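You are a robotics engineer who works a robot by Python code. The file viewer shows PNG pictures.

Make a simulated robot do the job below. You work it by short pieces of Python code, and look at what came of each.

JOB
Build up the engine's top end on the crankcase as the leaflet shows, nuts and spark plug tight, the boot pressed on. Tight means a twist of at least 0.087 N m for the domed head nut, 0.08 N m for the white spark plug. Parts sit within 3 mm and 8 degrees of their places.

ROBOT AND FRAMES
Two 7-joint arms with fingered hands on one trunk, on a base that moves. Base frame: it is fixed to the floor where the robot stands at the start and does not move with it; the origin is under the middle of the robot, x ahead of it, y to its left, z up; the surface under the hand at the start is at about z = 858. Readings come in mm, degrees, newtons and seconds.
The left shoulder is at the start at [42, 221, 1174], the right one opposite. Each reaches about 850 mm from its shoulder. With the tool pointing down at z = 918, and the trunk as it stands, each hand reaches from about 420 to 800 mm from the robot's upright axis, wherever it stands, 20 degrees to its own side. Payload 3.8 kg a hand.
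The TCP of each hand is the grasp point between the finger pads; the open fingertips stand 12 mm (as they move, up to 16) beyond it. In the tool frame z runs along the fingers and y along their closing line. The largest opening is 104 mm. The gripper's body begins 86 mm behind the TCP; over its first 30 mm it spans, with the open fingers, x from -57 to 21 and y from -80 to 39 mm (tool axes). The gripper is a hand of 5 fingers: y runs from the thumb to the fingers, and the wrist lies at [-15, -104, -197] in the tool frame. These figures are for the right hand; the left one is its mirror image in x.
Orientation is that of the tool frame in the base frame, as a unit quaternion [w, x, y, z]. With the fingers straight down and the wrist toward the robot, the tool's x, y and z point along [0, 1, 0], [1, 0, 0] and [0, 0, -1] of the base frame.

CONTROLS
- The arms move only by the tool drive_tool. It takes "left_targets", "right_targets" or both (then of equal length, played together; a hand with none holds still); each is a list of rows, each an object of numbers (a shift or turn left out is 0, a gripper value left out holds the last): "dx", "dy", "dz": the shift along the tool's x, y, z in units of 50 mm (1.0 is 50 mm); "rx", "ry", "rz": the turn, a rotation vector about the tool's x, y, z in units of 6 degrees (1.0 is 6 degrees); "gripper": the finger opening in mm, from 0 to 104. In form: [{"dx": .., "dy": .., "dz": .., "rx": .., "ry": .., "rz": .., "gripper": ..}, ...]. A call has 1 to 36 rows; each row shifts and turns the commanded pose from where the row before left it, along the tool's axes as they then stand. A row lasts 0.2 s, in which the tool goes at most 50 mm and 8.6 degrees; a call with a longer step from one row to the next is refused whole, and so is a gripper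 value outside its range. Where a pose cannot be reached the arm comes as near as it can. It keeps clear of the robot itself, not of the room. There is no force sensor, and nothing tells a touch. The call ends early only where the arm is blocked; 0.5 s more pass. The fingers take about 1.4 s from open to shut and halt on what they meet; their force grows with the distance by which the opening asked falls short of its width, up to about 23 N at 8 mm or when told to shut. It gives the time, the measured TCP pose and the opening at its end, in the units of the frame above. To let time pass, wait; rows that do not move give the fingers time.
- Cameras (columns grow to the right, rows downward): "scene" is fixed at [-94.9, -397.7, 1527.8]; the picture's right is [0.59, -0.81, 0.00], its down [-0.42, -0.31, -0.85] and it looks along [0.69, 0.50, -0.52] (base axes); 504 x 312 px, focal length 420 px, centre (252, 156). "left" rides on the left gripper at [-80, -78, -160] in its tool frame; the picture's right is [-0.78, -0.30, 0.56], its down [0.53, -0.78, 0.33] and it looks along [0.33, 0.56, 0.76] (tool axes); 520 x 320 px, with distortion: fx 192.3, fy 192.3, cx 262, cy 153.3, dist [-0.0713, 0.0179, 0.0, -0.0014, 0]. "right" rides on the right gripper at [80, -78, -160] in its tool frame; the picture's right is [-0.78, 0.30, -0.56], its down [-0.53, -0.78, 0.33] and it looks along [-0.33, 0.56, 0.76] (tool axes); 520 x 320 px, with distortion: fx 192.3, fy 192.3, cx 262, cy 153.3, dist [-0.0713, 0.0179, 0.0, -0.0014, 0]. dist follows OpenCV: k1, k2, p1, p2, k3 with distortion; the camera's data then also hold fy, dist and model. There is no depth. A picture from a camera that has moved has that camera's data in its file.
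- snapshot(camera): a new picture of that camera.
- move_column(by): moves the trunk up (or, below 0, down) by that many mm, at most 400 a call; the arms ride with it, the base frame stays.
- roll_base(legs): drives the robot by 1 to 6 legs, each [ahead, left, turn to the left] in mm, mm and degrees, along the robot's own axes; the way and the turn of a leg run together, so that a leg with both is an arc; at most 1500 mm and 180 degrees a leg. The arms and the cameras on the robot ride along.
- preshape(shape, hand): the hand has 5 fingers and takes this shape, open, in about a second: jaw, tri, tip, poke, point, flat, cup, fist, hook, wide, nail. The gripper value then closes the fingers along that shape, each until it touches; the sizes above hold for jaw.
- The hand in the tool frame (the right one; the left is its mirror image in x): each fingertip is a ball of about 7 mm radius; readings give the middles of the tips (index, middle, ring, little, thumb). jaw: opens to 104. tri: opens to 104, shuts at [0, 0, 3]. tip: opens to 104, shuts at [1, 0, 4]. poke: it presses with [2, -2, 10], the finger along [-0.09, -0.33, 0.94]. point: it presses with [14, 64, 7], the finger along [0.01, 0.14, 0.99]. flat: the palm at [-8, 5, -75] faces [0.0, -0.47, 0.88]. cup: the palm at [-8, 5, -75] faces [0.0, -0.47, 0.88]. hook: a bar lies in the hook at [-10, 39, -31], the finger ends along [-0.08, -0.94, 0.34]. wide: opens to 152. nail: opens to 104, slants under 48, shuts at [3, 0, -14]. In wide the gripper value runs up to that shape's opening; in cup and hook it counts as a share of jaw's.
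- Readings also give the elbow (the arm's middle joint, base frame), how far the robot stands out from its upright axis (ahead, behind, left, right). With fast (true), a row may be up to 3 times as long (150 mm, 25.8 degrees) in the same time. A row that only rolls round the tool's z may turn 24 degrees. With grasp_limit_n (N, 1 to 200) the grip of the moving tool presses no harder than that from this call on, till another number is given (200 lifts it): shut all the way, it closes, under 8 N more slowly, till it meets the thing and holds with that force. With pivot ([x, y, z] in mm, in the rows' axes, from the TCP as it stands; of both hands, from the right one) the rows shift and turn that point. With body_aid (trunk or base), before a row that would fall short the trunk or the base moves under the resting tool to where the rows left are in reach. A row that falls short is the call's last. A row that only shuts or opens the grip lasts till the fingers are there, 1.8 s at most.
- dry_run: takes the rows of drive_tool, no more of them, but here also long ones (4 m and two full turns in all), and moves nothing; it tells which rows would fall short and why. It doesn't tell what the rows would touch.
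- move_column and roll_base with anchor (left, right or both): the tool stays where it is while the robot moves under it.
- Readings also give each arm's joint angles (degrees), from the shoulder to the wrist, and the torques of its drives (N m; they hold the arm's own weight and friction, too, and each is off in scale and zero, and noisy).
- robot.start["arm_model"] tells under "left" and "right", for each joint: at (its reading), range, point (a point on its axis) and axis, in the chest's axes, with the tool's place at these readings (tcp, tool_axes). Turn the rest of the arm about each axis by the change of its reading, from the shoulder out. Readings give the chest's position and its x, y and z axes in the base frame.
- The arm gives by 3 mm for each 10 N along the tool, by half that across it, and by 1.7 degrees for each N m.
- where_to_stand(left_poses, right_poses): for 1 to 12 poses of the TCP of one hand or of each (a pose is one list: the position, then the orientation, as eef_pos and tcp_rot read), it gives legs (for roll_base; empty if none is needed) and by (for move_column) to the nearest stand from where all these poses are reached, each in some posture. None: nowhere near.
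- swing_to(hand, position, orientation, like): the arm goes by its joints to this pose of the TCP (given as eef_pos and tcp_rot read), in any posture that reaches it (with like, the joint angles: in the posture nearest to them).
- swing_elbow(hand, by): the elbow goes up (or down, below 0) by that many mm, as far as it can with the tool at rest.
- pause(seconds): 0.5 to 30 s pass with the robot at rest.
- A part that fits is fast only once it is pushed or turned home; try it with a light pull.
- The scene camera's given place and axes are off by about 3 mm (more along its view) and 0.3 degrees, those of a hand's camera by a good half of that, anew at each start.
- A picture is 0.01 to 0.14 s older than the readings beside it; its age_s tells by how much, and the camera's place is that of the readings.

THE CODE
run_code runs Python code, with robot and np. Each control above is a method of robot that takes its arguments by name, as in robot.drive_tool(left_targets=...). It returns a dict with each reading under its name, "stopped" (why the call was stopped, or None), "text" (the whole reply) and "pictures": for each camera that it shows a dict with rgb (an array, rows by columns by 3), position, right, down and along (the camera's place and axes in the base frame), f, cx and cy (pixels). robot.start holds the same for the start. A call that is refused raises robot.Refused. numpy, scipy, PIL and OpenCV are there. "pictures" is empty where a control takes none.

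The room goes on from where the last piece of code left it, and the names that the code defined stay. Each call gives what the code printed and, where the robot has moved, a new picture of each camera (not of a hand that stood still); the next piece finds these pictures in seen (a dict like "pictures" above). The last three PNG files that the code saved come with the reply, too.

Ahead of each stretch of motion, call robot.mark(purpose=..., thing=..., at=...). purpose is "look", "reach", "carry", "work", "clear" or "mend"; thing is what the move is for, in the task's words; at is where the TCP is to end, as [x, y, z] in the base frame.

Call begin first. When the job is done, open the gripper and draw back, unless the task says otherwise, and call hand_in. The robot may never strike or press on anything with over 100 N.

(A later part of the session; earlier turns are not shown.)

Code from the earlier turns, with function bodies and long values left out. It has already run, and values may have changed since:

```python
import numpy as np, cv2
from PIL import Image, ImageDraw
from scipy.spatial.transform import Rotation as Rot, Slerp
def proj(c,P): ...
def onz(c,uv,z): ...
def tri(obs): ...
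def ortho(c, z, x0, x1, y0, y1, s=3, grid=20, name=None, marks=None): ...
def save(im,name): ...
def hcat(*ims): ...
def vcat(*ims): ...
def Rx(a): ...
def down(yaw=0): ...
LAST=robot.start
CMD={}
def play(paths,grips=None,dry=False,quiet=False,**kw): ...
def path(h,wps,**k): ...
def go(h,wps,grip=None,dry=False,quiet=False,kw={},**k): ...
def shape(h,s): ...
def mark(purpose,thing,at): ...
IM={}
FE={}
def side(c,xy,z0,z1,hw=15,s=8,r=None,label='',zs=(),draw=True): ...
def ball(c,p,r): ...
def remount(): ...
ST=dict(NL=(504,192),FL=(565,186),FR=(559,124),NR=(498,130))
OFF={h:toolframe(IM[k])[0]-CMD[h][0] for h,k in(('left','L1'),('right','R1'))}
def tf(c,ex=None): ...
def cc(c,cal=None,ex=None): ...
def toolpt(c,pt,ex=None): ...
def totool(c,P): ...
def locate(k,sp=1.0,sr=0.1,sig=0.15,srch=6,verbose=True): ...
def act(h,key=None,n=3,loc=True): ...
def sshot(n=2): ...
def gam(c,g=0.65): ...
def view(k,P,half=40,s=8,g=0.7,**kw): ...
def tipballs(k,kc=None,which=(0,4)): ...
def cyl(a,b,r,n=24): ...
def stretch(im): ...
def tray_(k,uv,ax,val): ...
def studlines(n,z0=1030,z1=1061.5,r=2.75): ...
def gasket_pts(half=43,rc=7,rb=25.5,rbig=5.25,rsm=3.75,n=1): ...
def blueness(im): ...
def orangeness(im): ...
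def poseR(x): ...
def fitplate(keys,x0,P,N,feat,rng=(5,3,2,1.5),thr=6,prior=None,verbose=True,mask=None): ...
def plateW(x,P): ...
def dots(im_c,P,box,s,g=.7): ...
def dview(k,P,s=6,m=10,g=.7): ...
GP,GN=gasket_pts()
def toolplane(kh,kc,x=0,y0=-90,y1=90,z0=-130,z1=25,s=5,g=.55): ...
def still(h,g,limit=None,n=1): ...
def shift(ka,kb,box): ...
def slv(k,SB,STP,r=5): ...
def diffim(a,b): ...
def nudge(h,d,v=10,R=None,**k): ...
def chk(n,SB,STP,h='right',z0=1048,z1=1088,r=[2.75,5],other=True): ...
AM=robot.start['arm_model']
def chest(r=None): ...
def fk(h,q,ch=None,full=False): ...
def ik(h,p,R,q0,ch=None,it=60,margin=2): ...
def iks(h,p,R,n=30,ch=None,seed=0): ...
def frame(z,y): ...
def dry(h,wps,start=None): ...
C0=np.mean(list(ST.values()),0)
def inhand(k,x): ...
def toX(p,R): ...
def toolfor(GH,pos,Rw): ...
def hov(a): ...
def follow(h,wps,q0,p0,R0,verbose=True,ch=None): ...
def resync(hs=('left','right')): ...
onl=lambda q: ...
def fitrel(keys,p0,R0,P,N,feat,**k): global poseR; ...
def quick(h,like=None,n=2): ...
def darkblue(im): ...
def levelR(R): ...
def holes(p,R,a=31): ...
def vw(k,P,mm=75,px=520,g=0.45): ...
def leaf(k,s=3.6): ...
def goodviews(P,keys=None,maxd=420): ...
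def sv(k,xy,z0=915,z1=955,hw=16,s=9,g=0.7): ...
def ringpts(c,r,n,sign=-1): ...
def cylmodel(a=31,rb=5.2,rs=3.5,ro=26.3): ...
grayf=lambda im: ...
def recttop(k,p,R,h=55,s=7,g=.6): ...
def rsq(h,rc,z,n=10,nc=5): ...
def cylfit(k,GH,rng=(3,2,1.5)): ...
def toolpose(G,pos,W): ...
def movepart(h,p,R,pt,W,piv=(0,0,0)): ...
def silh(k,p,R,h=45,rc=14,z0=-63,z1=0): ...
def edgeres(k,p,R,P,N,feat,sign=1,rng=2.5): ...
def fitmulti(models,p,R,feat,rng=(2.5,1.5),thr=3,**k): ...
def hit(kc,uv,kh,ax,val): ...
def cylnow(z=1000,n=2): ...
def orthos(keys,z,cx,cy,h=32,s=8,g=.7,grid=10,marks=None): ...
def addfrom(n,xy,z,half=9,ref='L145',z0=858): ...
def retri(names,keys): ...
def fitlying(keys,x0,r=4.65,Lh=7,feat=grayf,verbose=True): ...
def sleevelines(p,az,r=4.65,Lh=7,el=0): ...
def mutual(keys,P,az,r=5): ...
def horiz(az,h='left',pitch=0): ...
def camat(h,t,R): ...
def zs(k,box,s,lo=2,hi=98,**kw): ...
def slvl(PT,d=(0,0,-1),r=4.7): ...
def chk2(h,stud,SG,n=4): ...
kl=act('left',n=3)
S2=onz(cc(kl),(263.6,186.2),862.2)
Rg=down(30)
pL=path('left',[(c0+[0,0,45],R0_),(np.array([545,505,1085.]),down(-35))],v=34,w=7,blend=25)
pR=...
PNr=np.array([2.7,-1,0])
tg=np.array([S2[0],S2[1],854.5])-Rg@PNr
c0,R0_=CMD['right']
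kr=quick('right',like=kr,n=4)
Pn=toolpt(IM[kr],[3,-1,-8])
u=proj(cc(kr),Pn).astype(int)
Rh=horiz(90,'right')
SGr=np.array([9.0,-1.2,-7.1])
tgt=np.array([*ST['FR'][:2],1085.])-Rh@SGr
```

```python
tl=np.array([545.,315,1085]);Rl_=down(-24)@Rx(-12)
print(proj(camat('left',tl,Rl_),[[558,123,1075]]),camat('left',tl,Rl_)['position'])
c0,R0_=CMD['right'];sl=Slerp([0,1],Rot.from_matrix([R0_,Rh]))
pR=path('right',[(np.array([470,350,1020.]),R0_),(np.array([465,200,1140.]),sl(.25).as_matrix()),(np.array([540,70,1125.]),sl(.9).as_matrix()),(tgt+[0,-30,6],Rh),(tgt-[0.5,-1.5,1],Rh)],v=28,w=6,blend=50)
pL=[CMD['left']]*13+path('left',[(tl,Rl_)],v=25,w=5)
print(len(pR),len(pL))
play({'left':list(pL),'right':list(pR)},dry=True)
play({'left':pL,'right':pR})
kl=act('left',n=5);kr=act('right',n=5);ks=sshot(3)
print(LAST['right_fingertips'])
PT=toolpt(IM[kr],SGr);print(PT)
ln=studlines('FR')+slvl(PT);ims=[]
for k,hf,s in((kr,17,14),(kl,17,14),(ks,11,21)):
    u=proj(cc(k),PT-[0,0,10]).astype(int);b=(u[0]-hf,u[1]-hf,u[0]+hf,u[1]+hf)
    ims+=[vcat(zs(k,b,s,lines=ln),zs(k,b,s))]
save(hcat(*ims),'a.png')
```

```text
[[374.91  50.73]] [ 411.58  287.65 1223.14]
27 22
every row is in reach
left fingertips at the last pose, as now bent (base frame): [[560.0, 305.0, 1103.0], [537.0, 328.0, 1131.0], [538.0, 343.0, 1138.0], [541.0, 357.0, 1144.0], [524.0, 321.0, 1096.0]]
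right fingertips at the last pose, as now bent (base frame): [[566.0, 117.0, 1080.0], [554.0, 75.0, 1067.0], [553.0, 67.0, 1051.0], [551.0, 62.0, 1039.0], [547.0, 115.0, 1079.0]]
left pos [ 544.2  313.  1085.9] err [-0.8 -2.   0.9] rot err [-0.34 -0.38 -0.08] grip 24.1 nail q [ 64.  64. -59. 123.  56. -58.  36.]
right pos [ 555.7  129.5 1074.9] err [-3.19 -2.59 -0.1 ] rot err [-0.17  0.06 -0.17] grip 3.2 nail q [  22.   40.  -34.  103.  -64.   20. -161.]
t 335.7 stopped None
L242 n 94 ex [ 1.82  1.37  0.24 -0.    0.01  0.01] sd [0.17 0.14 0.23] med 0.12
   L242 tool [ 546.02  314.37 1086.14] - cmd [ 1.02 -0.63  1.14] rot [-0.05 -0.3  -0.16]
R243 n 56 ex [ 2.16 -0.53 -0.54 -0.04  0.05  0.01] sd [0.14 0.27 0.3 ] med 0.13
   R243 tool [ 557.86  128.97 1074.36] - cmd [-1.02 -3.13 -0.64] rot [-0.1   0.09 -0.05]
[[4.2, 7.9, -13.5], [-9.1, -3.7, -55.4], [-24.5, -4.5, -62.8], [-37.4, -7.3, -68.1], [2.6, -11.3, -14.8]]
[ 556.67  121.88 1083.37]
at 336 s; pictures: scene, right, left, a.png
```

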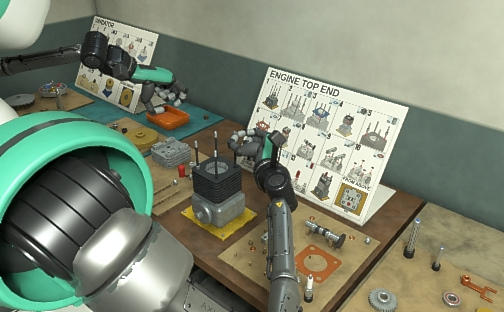

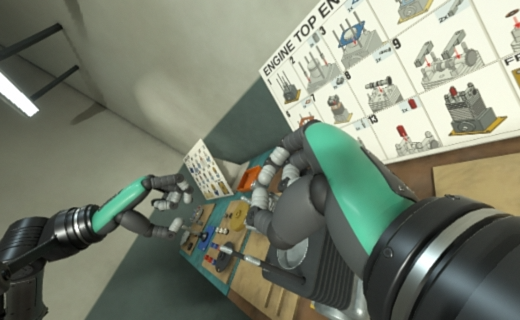

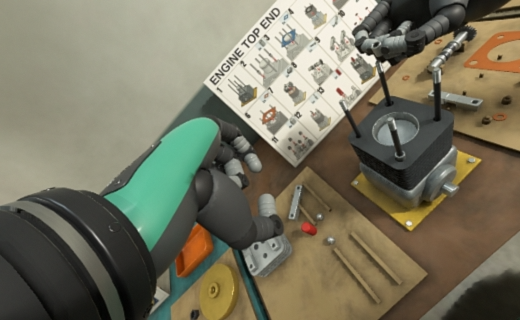

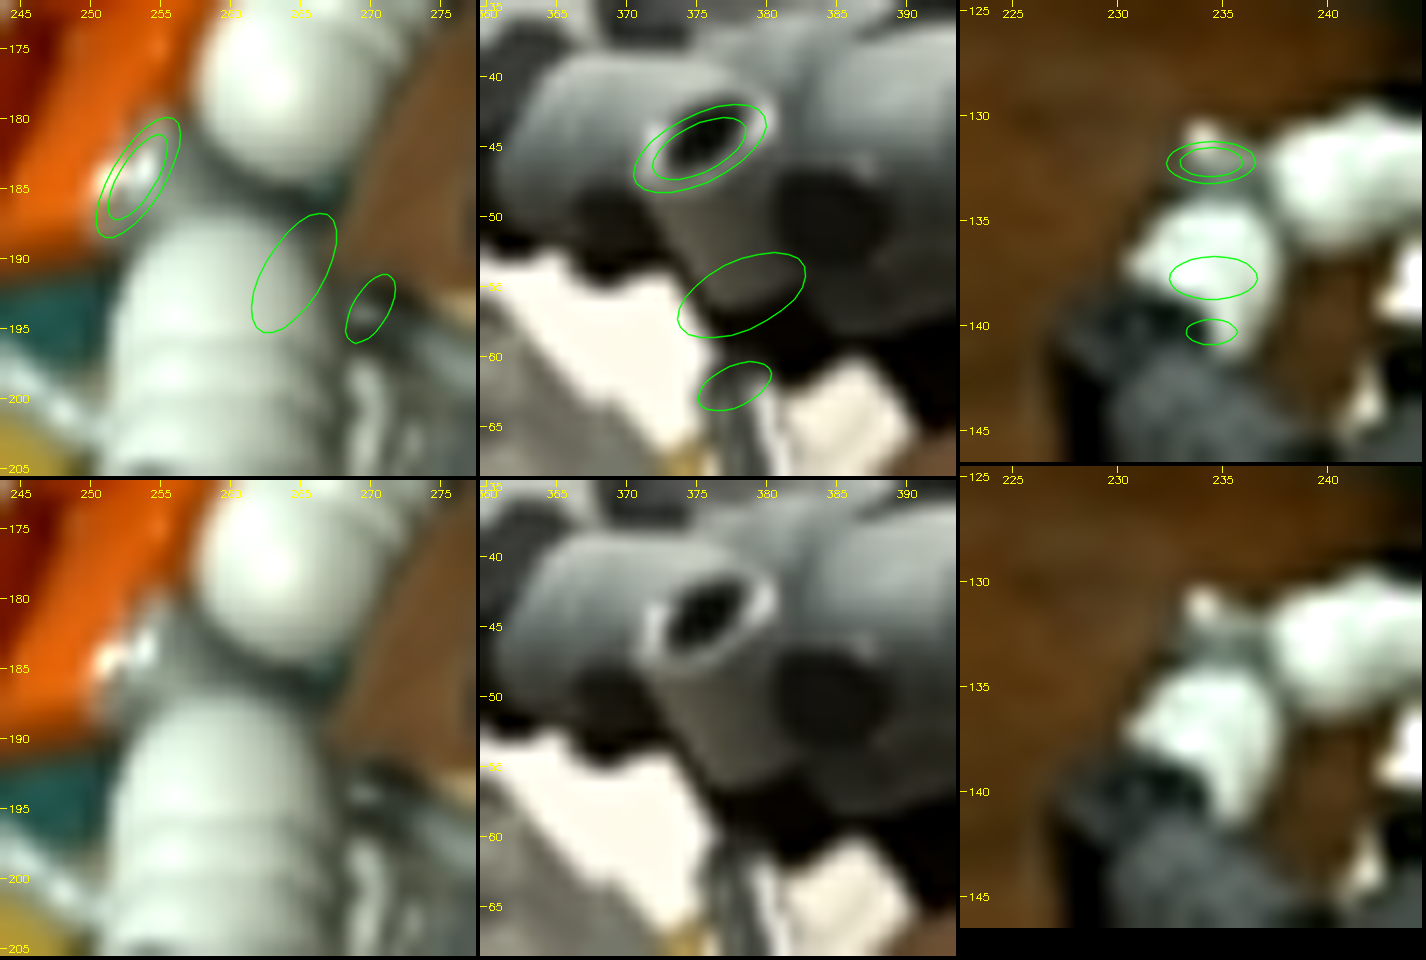

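```python
PT,e=tri([(cc(kl),(375.6,44.2)),(cc(kr),(253.0,184.0))]);print(PT,e,totool(kr,PT))
SG=totool(kr,PT);SD=tf(kr)[1].T@np.array([0.01,-0.045,-1]);SD/=np.linalg.norm(SD)
c0,R0_=CMD['right']
bot=PT+14*tf(kr)[1]@SD;piv=bot-OFF['right'];dR=Rx(1.8)
c1=piv+dR@(c0-piv)+np.array([*ST['FR'][:2],1064.0])-bot
print(c1-c0)
go('right',[(c1,dR@R0_)],v=3,ease=False)
kr,kl,PT=chk2('right','FR',SG)
```

```text
[ 556.34  121.3  1084.03] [[-0.0, -0.0], [0.0, 0.0]] [ 9.66 -1.53 -7.68]
[ 1.71  2.68 -5.79]
right pos [ 559.2  132.2 1070.9] err [-1.4  -2.58  1.69] rot err [-0.31  0.11  0.  ] grip 3.2 nail q [  20.   35.  -30.  101.  -66.   23. -162.]
t 336.7 stopped None
R245 n 57 ex [ 0.12  0.4  -1.16  0.04  0.07  0.04] sd [0.13 0.26 0.29] med 0.13
   R245 tool [ 559.32  132.6  1069.74] - cmd [-1.28 -2.18  0.52] rot [-0.14  0.17  0.01]
L246 n 91 ex [ 1.74  1.39  0.28 -0.    0.    0.02] sd [0.17 0.14 0.23] med 0.11
   L246 tool [ 545.84  314.69 1085.98] - cmd [ 0.84 -0.31  0.98] rot [-0.04 -0.31 -0.14]
top [ 557.82  124.64 1079.17] bottom [ 557.94  124.44 1065.17] off [-0.25  0.94]
at 337 s; pictures: scene, right, a.png
```

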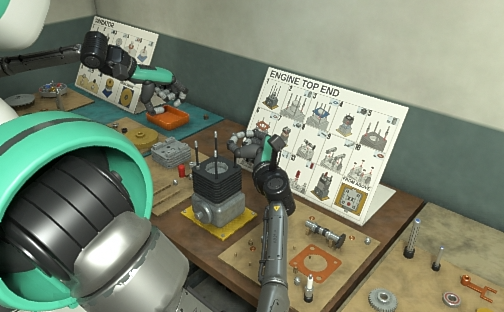

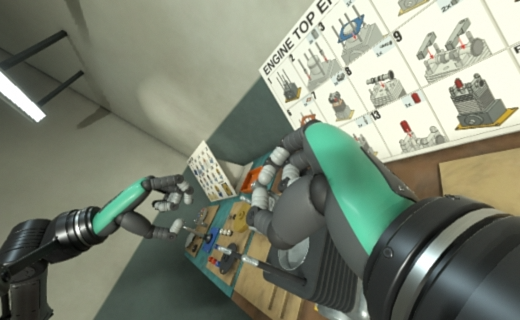

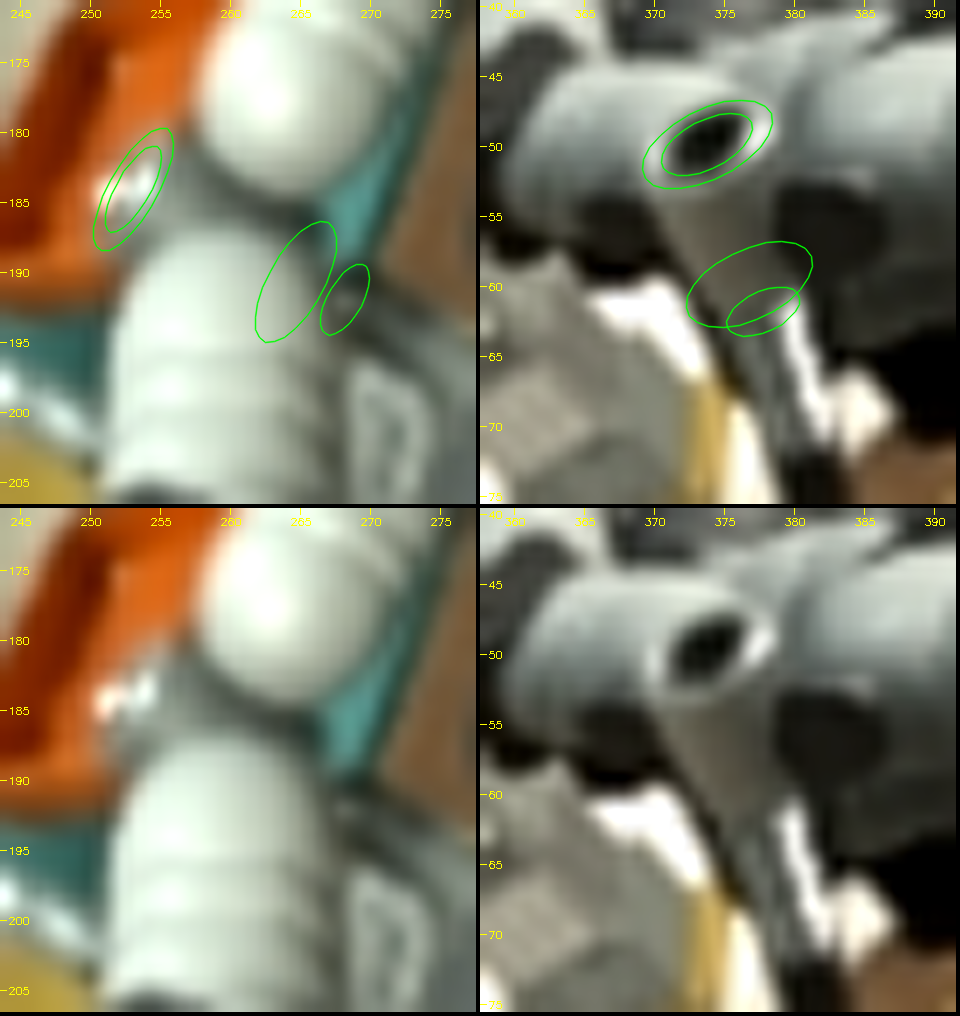

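```python
c0,R0_=CMD['right']
go('right',[(c0+[0.5,-0.75,-2.0],None)],v=1.6,ease=False,blend=0)
kr,kl,PT=chk2('right','FR',SG)
```

```text
right pos [ 559.2  131.9 1068.1] err [-1.9  -2.13  0.89] rot err [-0.31  0.   -0.11] grip 3.2 nail q [  19.   35.  -30.  101.  -66.   23. -162.]
t 337.3 stopped None
R247 n 57 ex [ 0.7   0.39 -0.63  0.03 -0.    0.05] sd [0.13 0.26 0.28] med 0.13
   R247 tool [ 559.9   132.29 1067.47] - cmd [-1.2  -1.74  0.26] rot [-0.14  0.14  0.03]
L248 n 90 ex [ 1.84  1.34  0.22 -0.01  0.02  0.01] sd [0.17 0.14 0.23] med 0.11
   L248 tool [ 546.04  314.54 1086.22] - cmd [ 1.04 -0.46  1.22] rot [-0.04 -0.3  -0.16]
top [ 558.39  124.33 1076.9 ] bottom [ 558.52  124.13 1062.91] off [0.33 0.63]
at 337 s; pictures: scene, a.png
```

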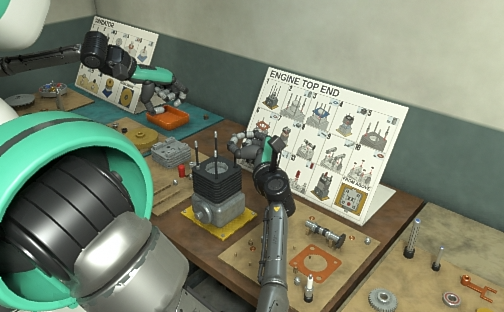

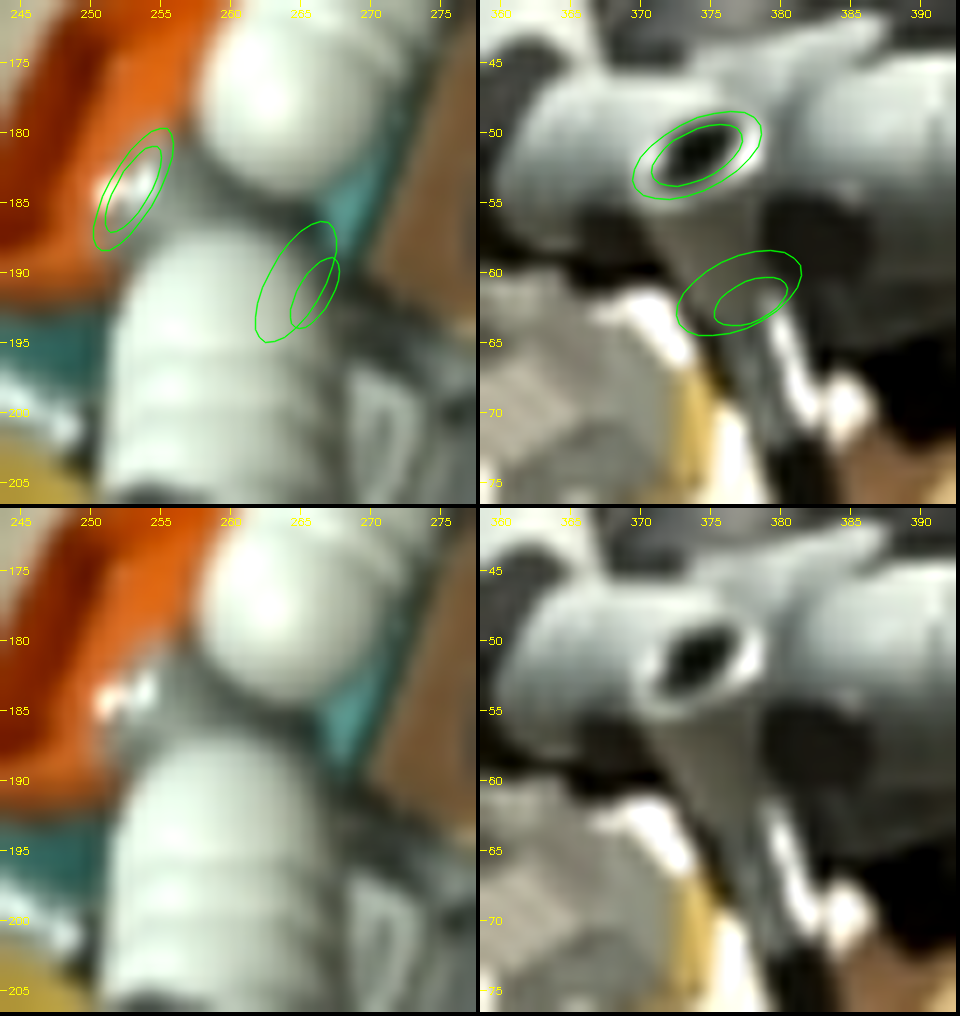

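```python
c0,R0_=CMD['right']
go('right',[(c0+[-0.1,-0.4,-0.4],None),(c0+[-0.1,-0.4,-6.5],None)],v=1.4,ease=False,blend=0)
kr,kl,PT=chk2('right','FR',SG)
```

```text
right pos [ 561.1  132.4 1061.7] err [ 0.1  -1.23  0.99] rot err [-0.31  0.   -0.11] grip 3.1 nail q [  19.   34.  -29.  100.  -66.   24. -164.]
t 338.6 stopped None
R249 n 57 ex [-1.36  0.04 -0.42 -0.03  0.01  0.08] sd [0.13 0.24 0.28] med 0.12
   R249 tool [ 559.74  132.44 1061.28] - cmd [-1.25 -1.18  0.57] rot [-0.17  0.12  0.03]
L250 n 90 ex [ 1.86  1.36  0.31 -0.01  0.02  0.02] sd [0.17 0.14 0.23] med 0.11
   L250 tool [ 545.96  314.56 1086.21] - cmd [ 0.96 -0.44  1.21] rot [-0.05 -0.3  -0.16]
top [ 558.23  124.48 1070.72] bottom [ 558.36  124.28 1056.72] off [0.18 0.79]
at 339 s; pictures: scene, right, a.png
```

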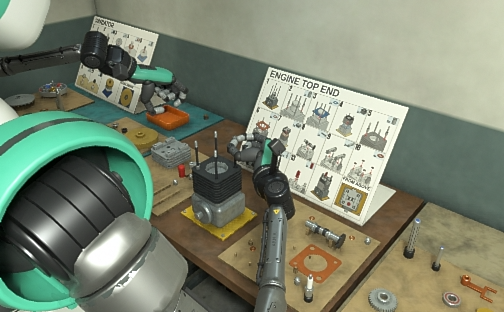

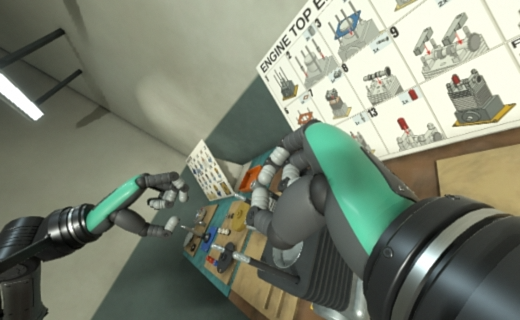

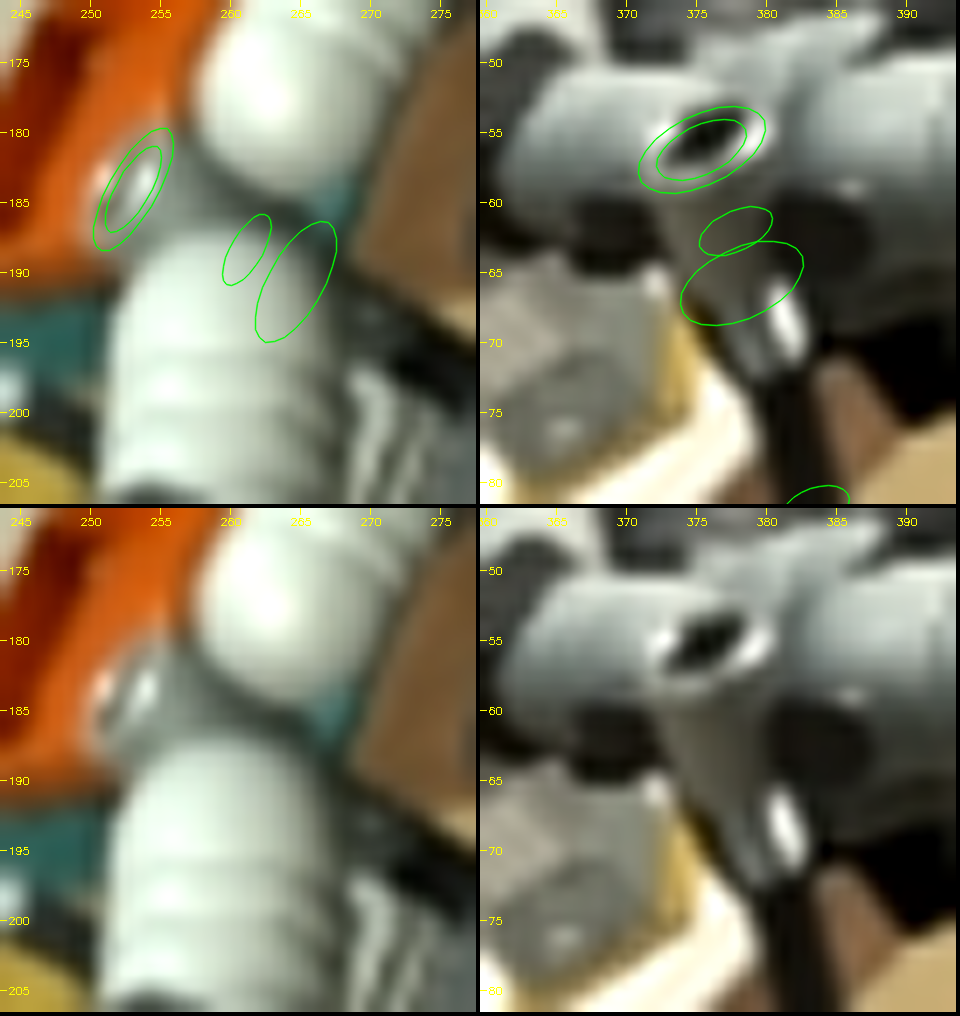

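```python
c0,R0_=CMD['right']
go('right',[(c0+[0,-0.4,-4],None),(c0+[0,-0.4,-11],None)],v=2.2,ease=False,blend=0)
kr,kl,PT=chk2('right','FR',SG,n=2)
a=np.array(Image.open('a.png'))
save(a,'b.png')
```

```text
right pos [ 560.1  133.3 1051.6] err [-0.9   0.07  1.89] rot err [-0.2  0.   0. ] grip 3.0 nail q [  18.   32.  -28.   99.  -65.   25. -167.]
t 340.1 stopped None
R251 n 52 ex [ 0.44 -1.13 -0.2  -0.1   0.02  0.  ] sd [0.13 0.25 0.29] med 0.13
   R251 tool [ 560.54  132.17 1051.4 ] - cmd [-0.46 -1.05  1.69] rot [-0.12  0.11  0.03]
L252 n 92 ex [ 1.81  1.41  0.24 -0.    0.01  0.02] sd [0.18 0.14 0.23] med 0.10
   L252 tool [ 545.91  314.51 1086.24] - cmd [ 0.91 -0.49  1.24] rot [-0.04 -0.31 -0.15]
top [ 559.03  124.21 1060.83] bottom [ 559.16  124.01 1046.83] off [0.97 0.52]
at 340 s; pictures: scene, right, a.png, b.png
```

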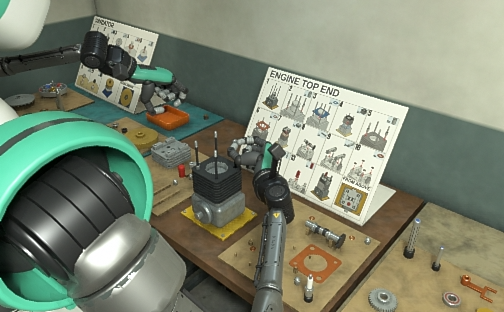

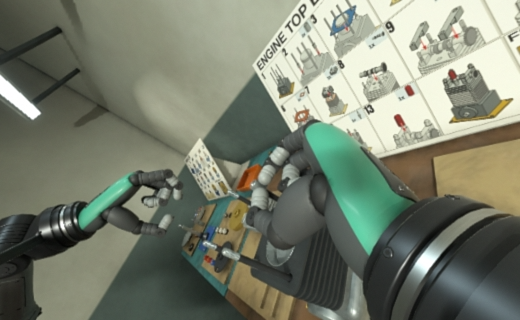

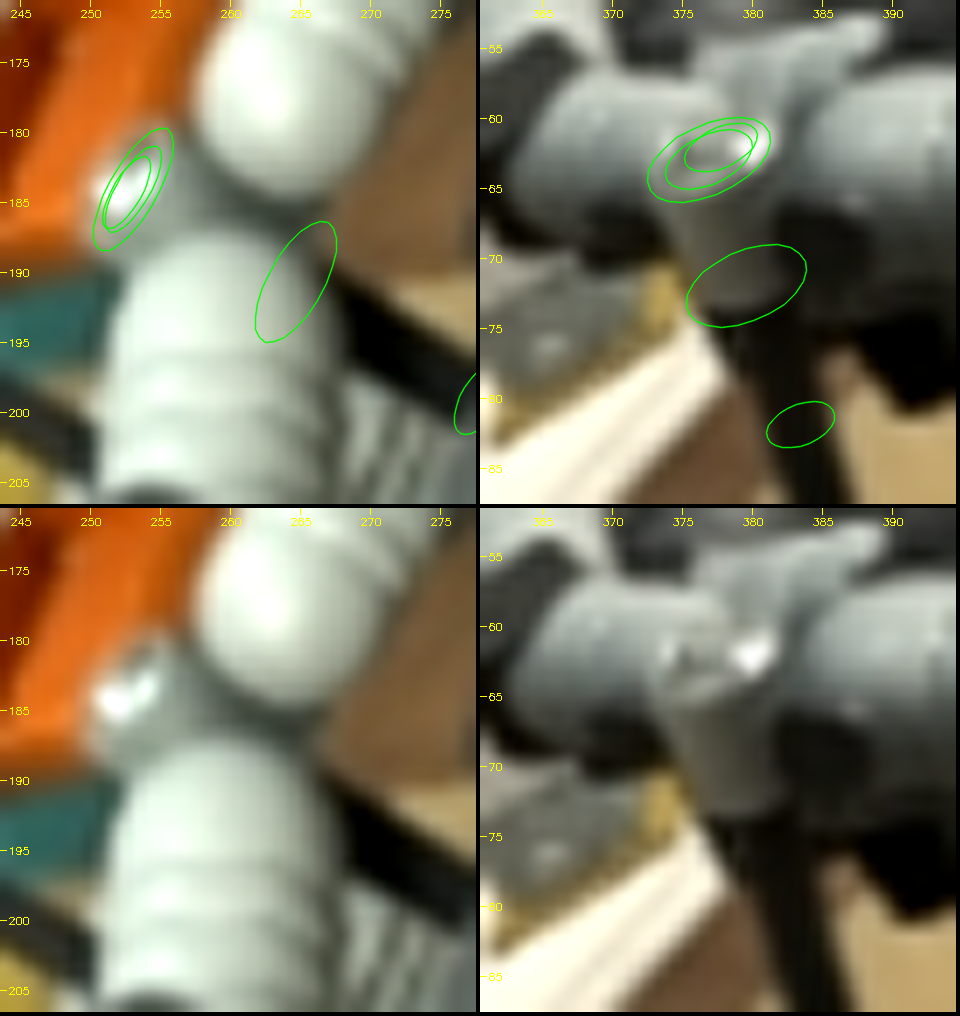

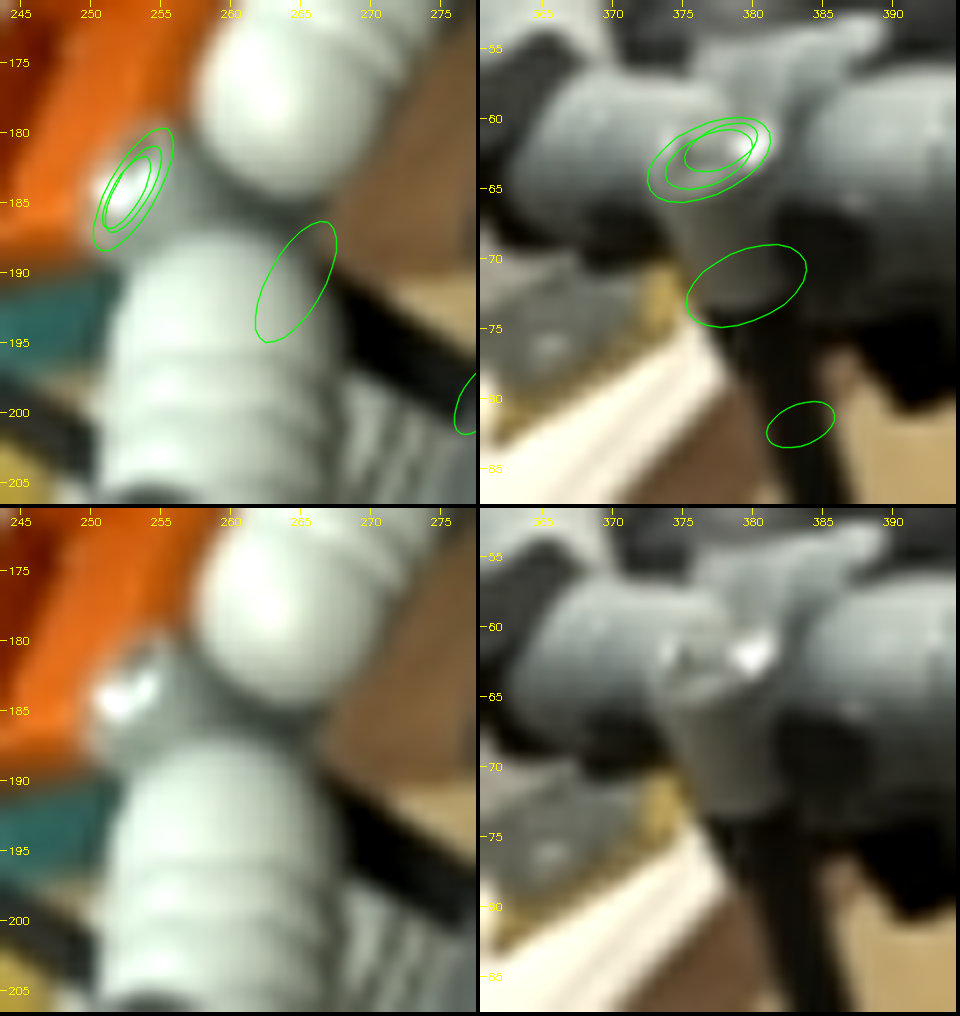

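```python
mark('clear','sleeve',CMD['right'][0]+[0,-60,0])
still('right',28,None,1)
kl=act('left',n=4);ks=sshot(3)
save(hcat(view(kl,[*C0,1000],45,7,.6),side(gam(kl),ST['FR'][:2],975,1015,hw=16,s=12),side(gam(ks),ST['FR'][:2],975,1015,hw=16,s=12),side(gam(kl),ST['NL'][:2],975,1015,hw=16,s=12)),'a.png')
print([ (n,FE[n]['p']) for n in['og1','og2','og3','og4','w1','w2','w3','w4']])
save(hcat(ortho(gam('R207',.8),859,430,630,-200,-40,s=4.5),ortho(gam('R223',.8),859,430,630,-200,-40,s=4.5)),'b.png')
```

```text
right pos [ 560.3  133.2 1051.2] err [-0.7  -0.03  1.49] rot err [-0.31  0.   -0.11] grip 27.5 nail q [  18.   32.  -28.   99.  -65.   25. -167.]
t 341.7 stopped None
   tips [2.2, 21.4, -13.0] [-9.5, -4.2, -46.9] [2.3, -22.0, -14.7]
L253 n 90 ex [1.74 1.32 0.27 0.   0.01 0.02] sd [0.17 0.14 0.23] med 0.10
   L253 tool [ 545.94  314.52 1086.17] - cmd [ 0.94 -0.48  1.17] rot [-0.03 -0.31 -0.15]
[('og1', array([556.27, -92.47, 857.85])), ('og2', array([492.11, -86.1 , 858.78])), ('og3', array([ 548.3 , -157.08,  858.3 ])), ('og4', array([ 490., -145.,  858.])), ('w1', array([478.88,  12.41, 857.28])), ('w2', array([643.77, -41.5 , 857.61])), ('w3', array([ 640.33, -151.4 ,  856.74])), ('w4', array([470.55, -51.28, 858.97]))]
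at 342 s; pictures: scene, right, a.png, b.png
```

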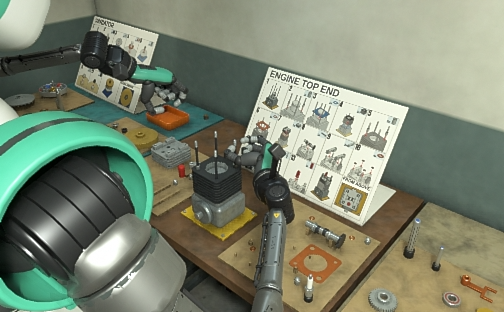

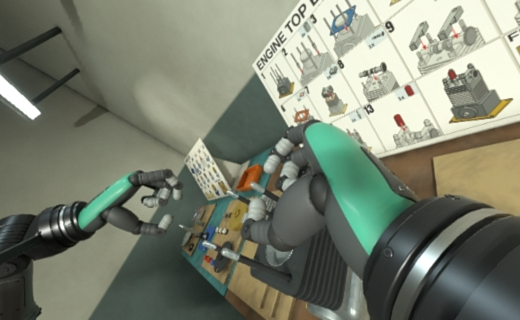

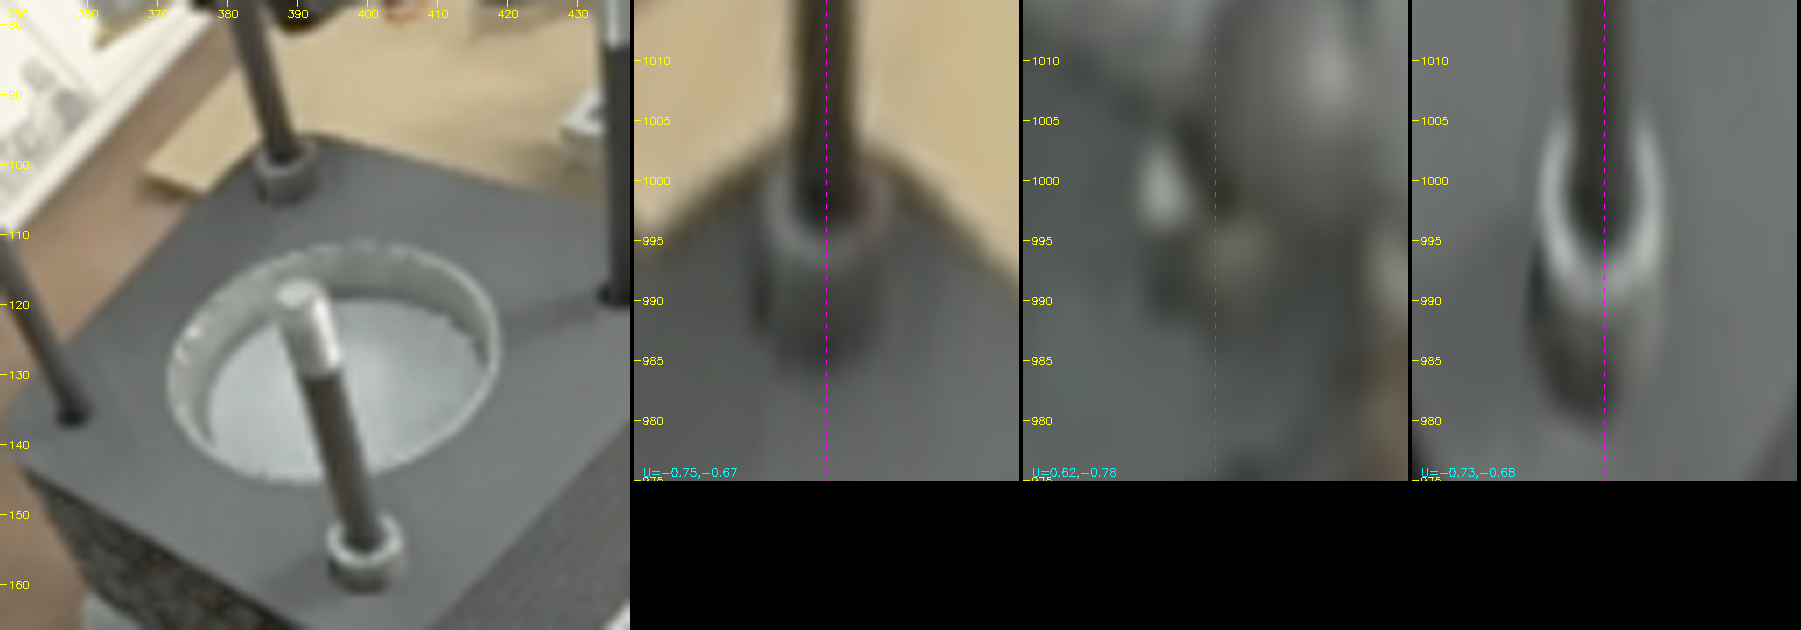

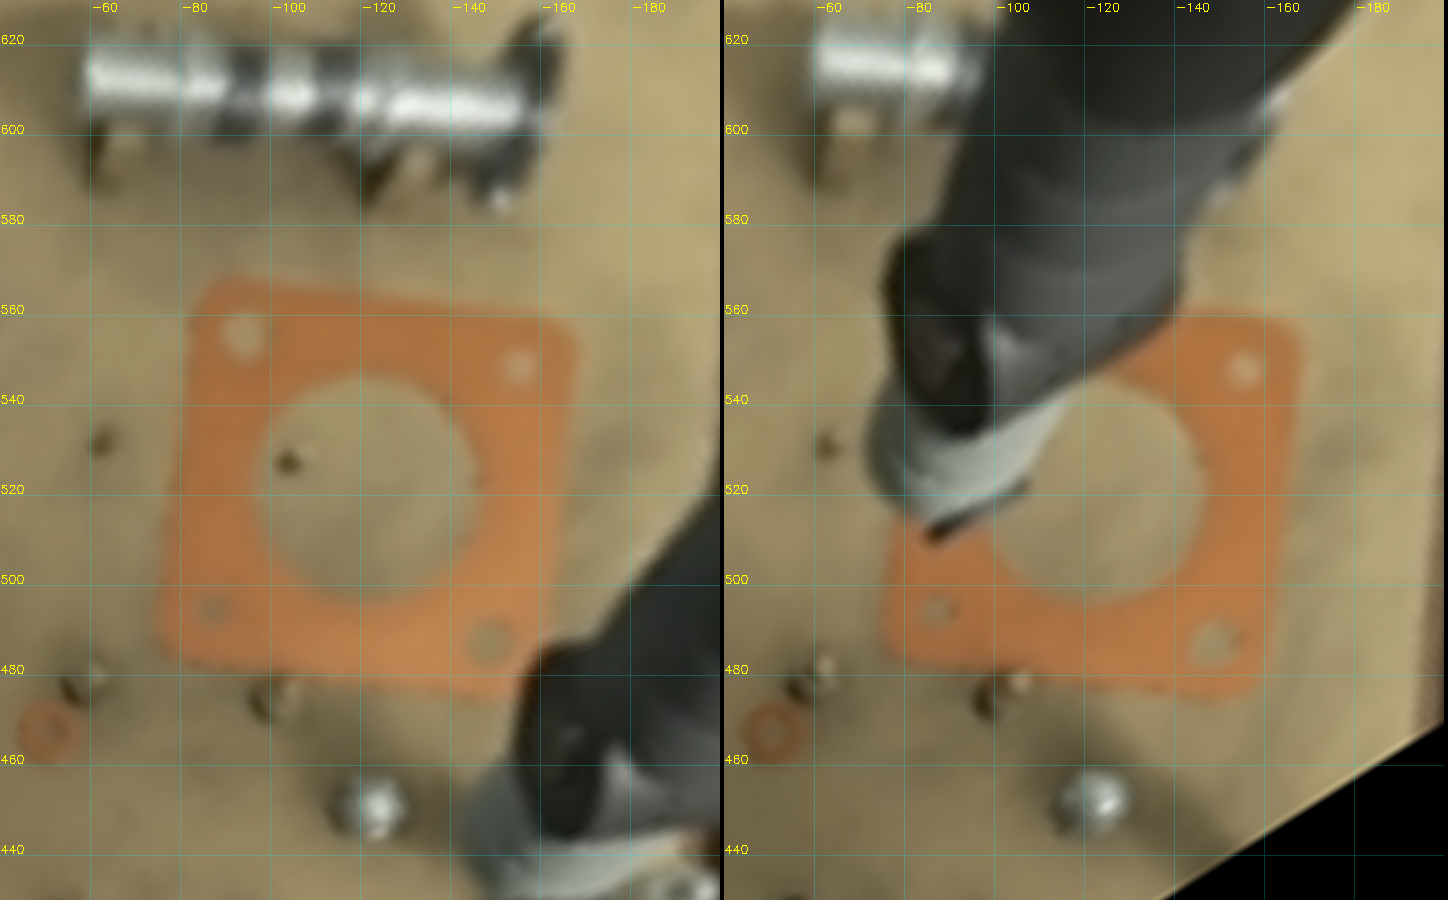

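```python
ko=[k for k in['R207','R199','R155','R1','R0','L151','R58','R60','R39'] if k in IM]
xo=fitplate(ko,[521,-121,859,0,0,83],GP,GN,orangeness,rng=(3,2,1.5),thr=4)
save(hcat(*[dview(k,plateW(xo,GP),s=5,m=12) for k in['R207','R58','R39']]),'a.png')
xo[3:5]=0
vdir=poseR(xo)[:,0];print(vdir)
PR=xo[:3]-34.25*vdir;print(PR)
Ro=down(xo[5]-180)
c0,R0_=CMD['right']
dry('right',[(c0+[0,-60,0],R0_),(np.array([530,-60,1020.]),down(-45)),(np.array([PR[0],PR[1],900]),Ro),(np.array([PR[0],PR[1],850]),Ro)])
print(LAST['right_joint angles'],AM['right']['range'])
```

```text
plate [ 521.42 -121.6   859.01    0.66   -0.33   83.05] n [('R207', 136), ('R199', 136), ('R155', 136), ('R1', 17), ('R0', 136), ('L151', 116), ('R58', 135), ('R60', 128), ('R39', 88)] med 0.20 sd [0.02 0.02 0.06 0.12 0.1  0.04]
[0.12 0.99 0.  ]
[ 517.27 -155.6   859.01]
every row is in reach
[17.6, 32.5, -28.0, 98.7, -65.0, 25.2, -166.7] [[-66.0, 170.0], [-23.0, 147.0], [-147.0, 147.0], [2.0, 144.0], [-164.0, 164.0], [-115.0, 115.0], [-172.0, 172.0]]
at 342 s; pictures: scene, a.png
```

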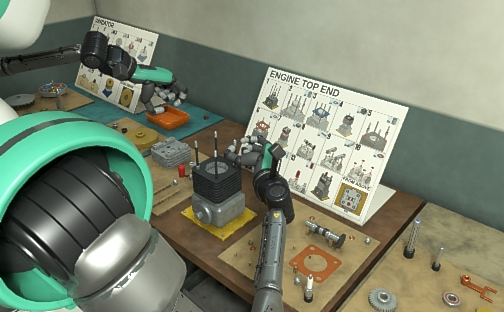

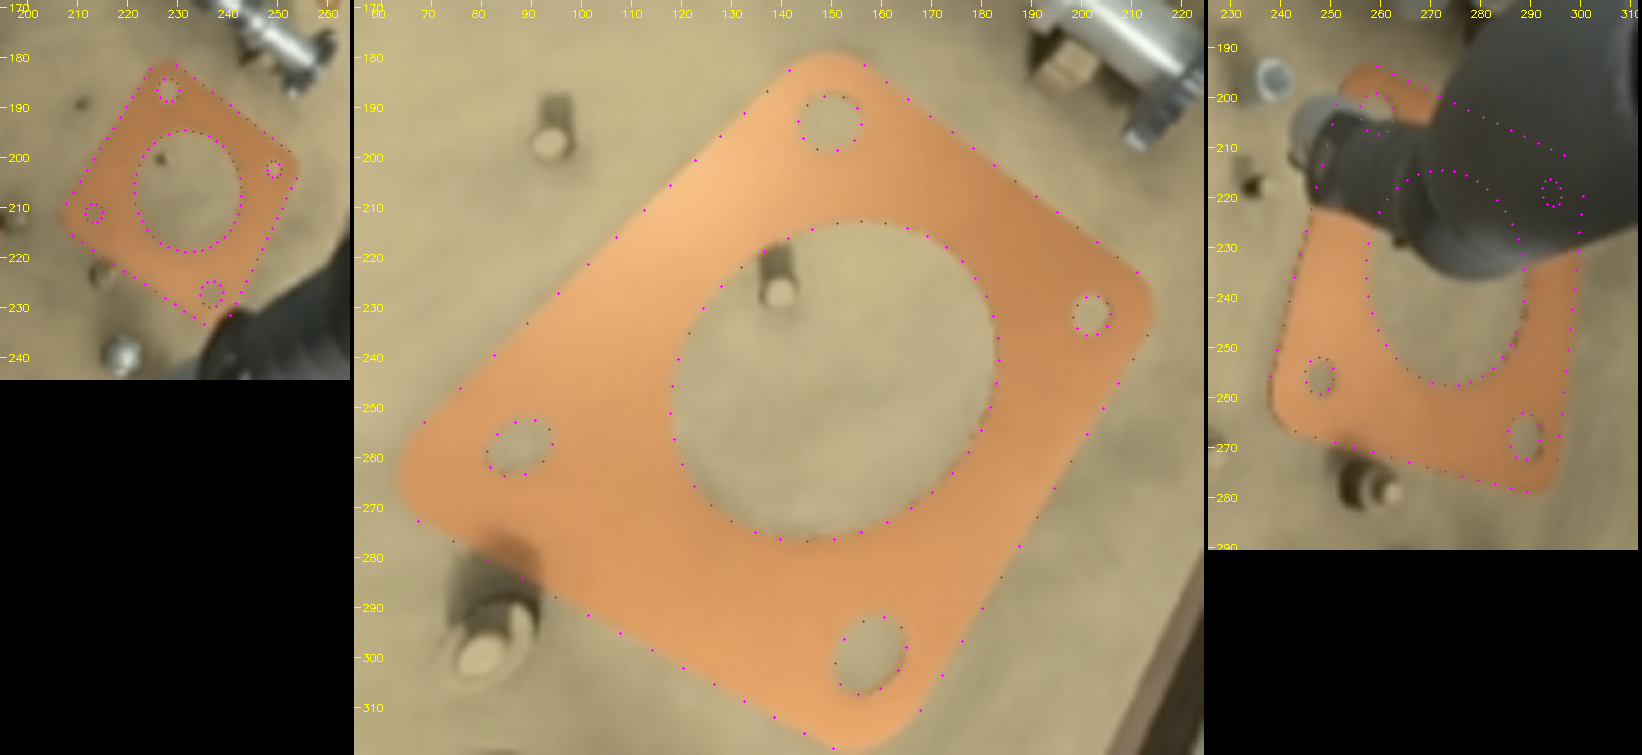

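```python
pt,e=tri([(cc('R58'),(139.5,227)),(cc('R207'),proj(cc('R207'),[530,-108,859]))]);print(pt,e,onz(cc('R58'),(139,219.5),857.5))
PNr=np.array([2.7,-1,0]);tg=np.array([PR[0],PR[1],872.])-Ro@PNr
c0,R0_=CMD['right'];sl=Slerp([0,1],Rot.from_matrix([R0_,Ro]))
mark('reach','orange gasket',[tg[0],tg[1],852])
pR=path('right',[(c0+[0,-55,5],R0_),(np.array([540,-60,1030.]),sl(.6).as_matrix()),(tg+[0,0,60],Ro),(tg,Ro)],v=28,w=7,blend=35)
print(len(pR))
play({'right':pR},{'right':[None]*3+[24]})
kr=act('right',n=3)
print(totool(kr,PR),LAST['right_fingertips'])
x2=fitplate([kr],xo,GP,GN,orangeness,rng=(3,2,1.5),thr=4)
save(dview(kr,plateW(xo,GP),s=7,m=20),'a.png')
```

```text
[ 526.59 -104.26  869.33] [[0.0, 0.1], [-0.0, -0.0]] [ 532.7 -100.5  857.5]
24
right pos [ 514.  -158.   873.2] err [-0.47 -1.73  1.2 ] rot err [-0.22  0.13 -0.05] grip 24.8 nail q [  65.   47.  -83.   89. -132.  106.  -40.]
t 347.0 stopped None
few features 1
   R255 tool [ 514.  -158.   873.2] - cmd [-0.47 -1.73  1.2 ] rot [-0.2   0.1  -0.16]
[ 2.97 -2.84 14.17] [[1.8, 19.3, -13.5], [-9.5, -4.2, -46.9], [-25.5, -6.9, -54.9], [-35.5, -7.4, -62.0], [1.6, -20.0, -15.5]]
plate [ 520.64 -119.85  858.94   -0.43   -0.51   82.95] n [('R255', 106)] med 0.20 sd [0.1  0.04 0.22 0.27 0.36 0.1 ]
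at 347 s; pictures: scene, right, a.png
```

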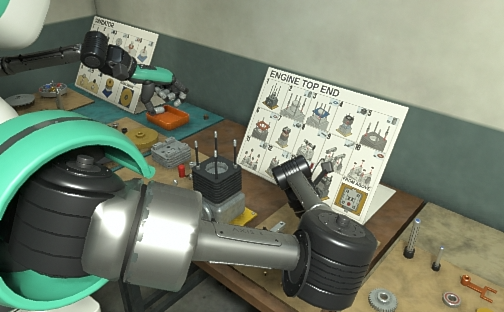

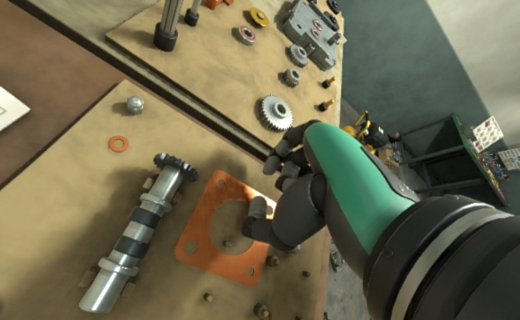

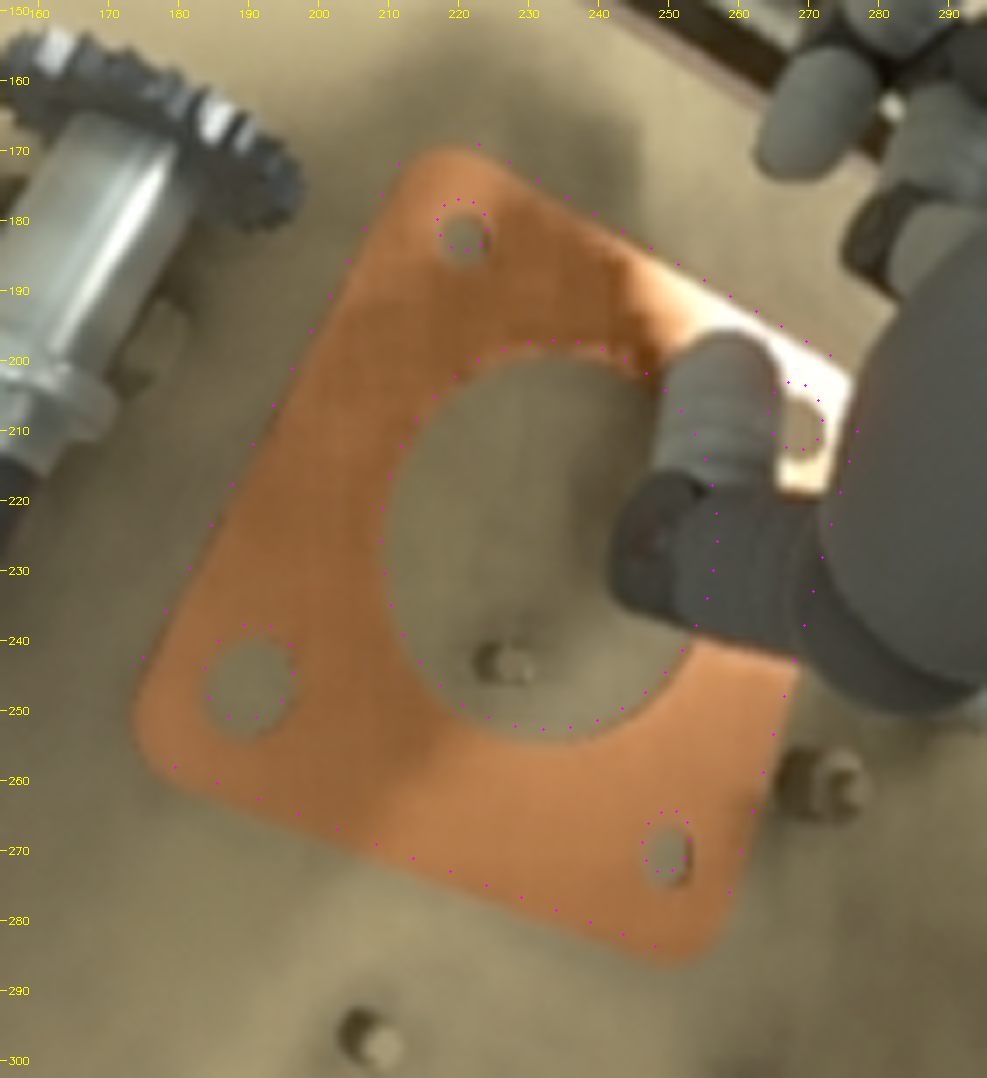

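```python
print(hit(kr,(252,227),kr,0,2),hit(kr,(249,237),kr,0,2))
PRr=plateW(x2,[[-34.25,0,0]])[0];print(totool(kr,PRr))
for n in['og1','og2','og3','og4']: FE.pop(n,None)
d=totool(kr,PRr)-np.array([2.6,-0.6,0]);d[2]=0
c0,R0_=CMD['right']
play({'right':path('right',[(c0+R0_@d+[0,0,-8],R0_),(c0+R0_@d+[0,0,-17.5],R0_)],v=5,blend=3)},{'right':[19]})
kr=quick('right',n=3)
x2=fitplate([kr],x2,GP,GN,orangeness,rng=(3,2,1.5),thr=4)
PRr=plateW(x2,[[-34.25,0,0]])[0];print(totool(kr,PRr),LAST['right_fingertips'])
save(view(kr,PRr+[0,20,0],50,9,.7,lines=tipballs(kr)),'a.png')
```

```text
[  2.   -40.91 -18.93] [  2.   -49.14 -19.49]
[ 1.93 -4.48 14.55]
right pos [ 513.5 -154.   857.2] err [-0.77 -1.67  2.7 ] rot err [-0.22  0.13 -0.05] grip 18.4 nail q [  63.   45.  -84.   87. -133.  104.  -39.]
t 348.4 stopped None
plate [ 520.35 -120.75  859.52    0.03    0.42   83.12] n [('R256', 104)] med 0.20 sd [0.11 0.04 0.2  0.26 0.28 0.09]
[ 2.82  0.41 -2.57] [[3.0, 16.3, -13.8], [-9.5, -4.2, -46.9], [-25.5, -6.9, -54.9], [-35.5, -7.4, -62.0], [2.6, -16.5, -14.8]]
at 348 s; pictures: scene, right, a.png
```

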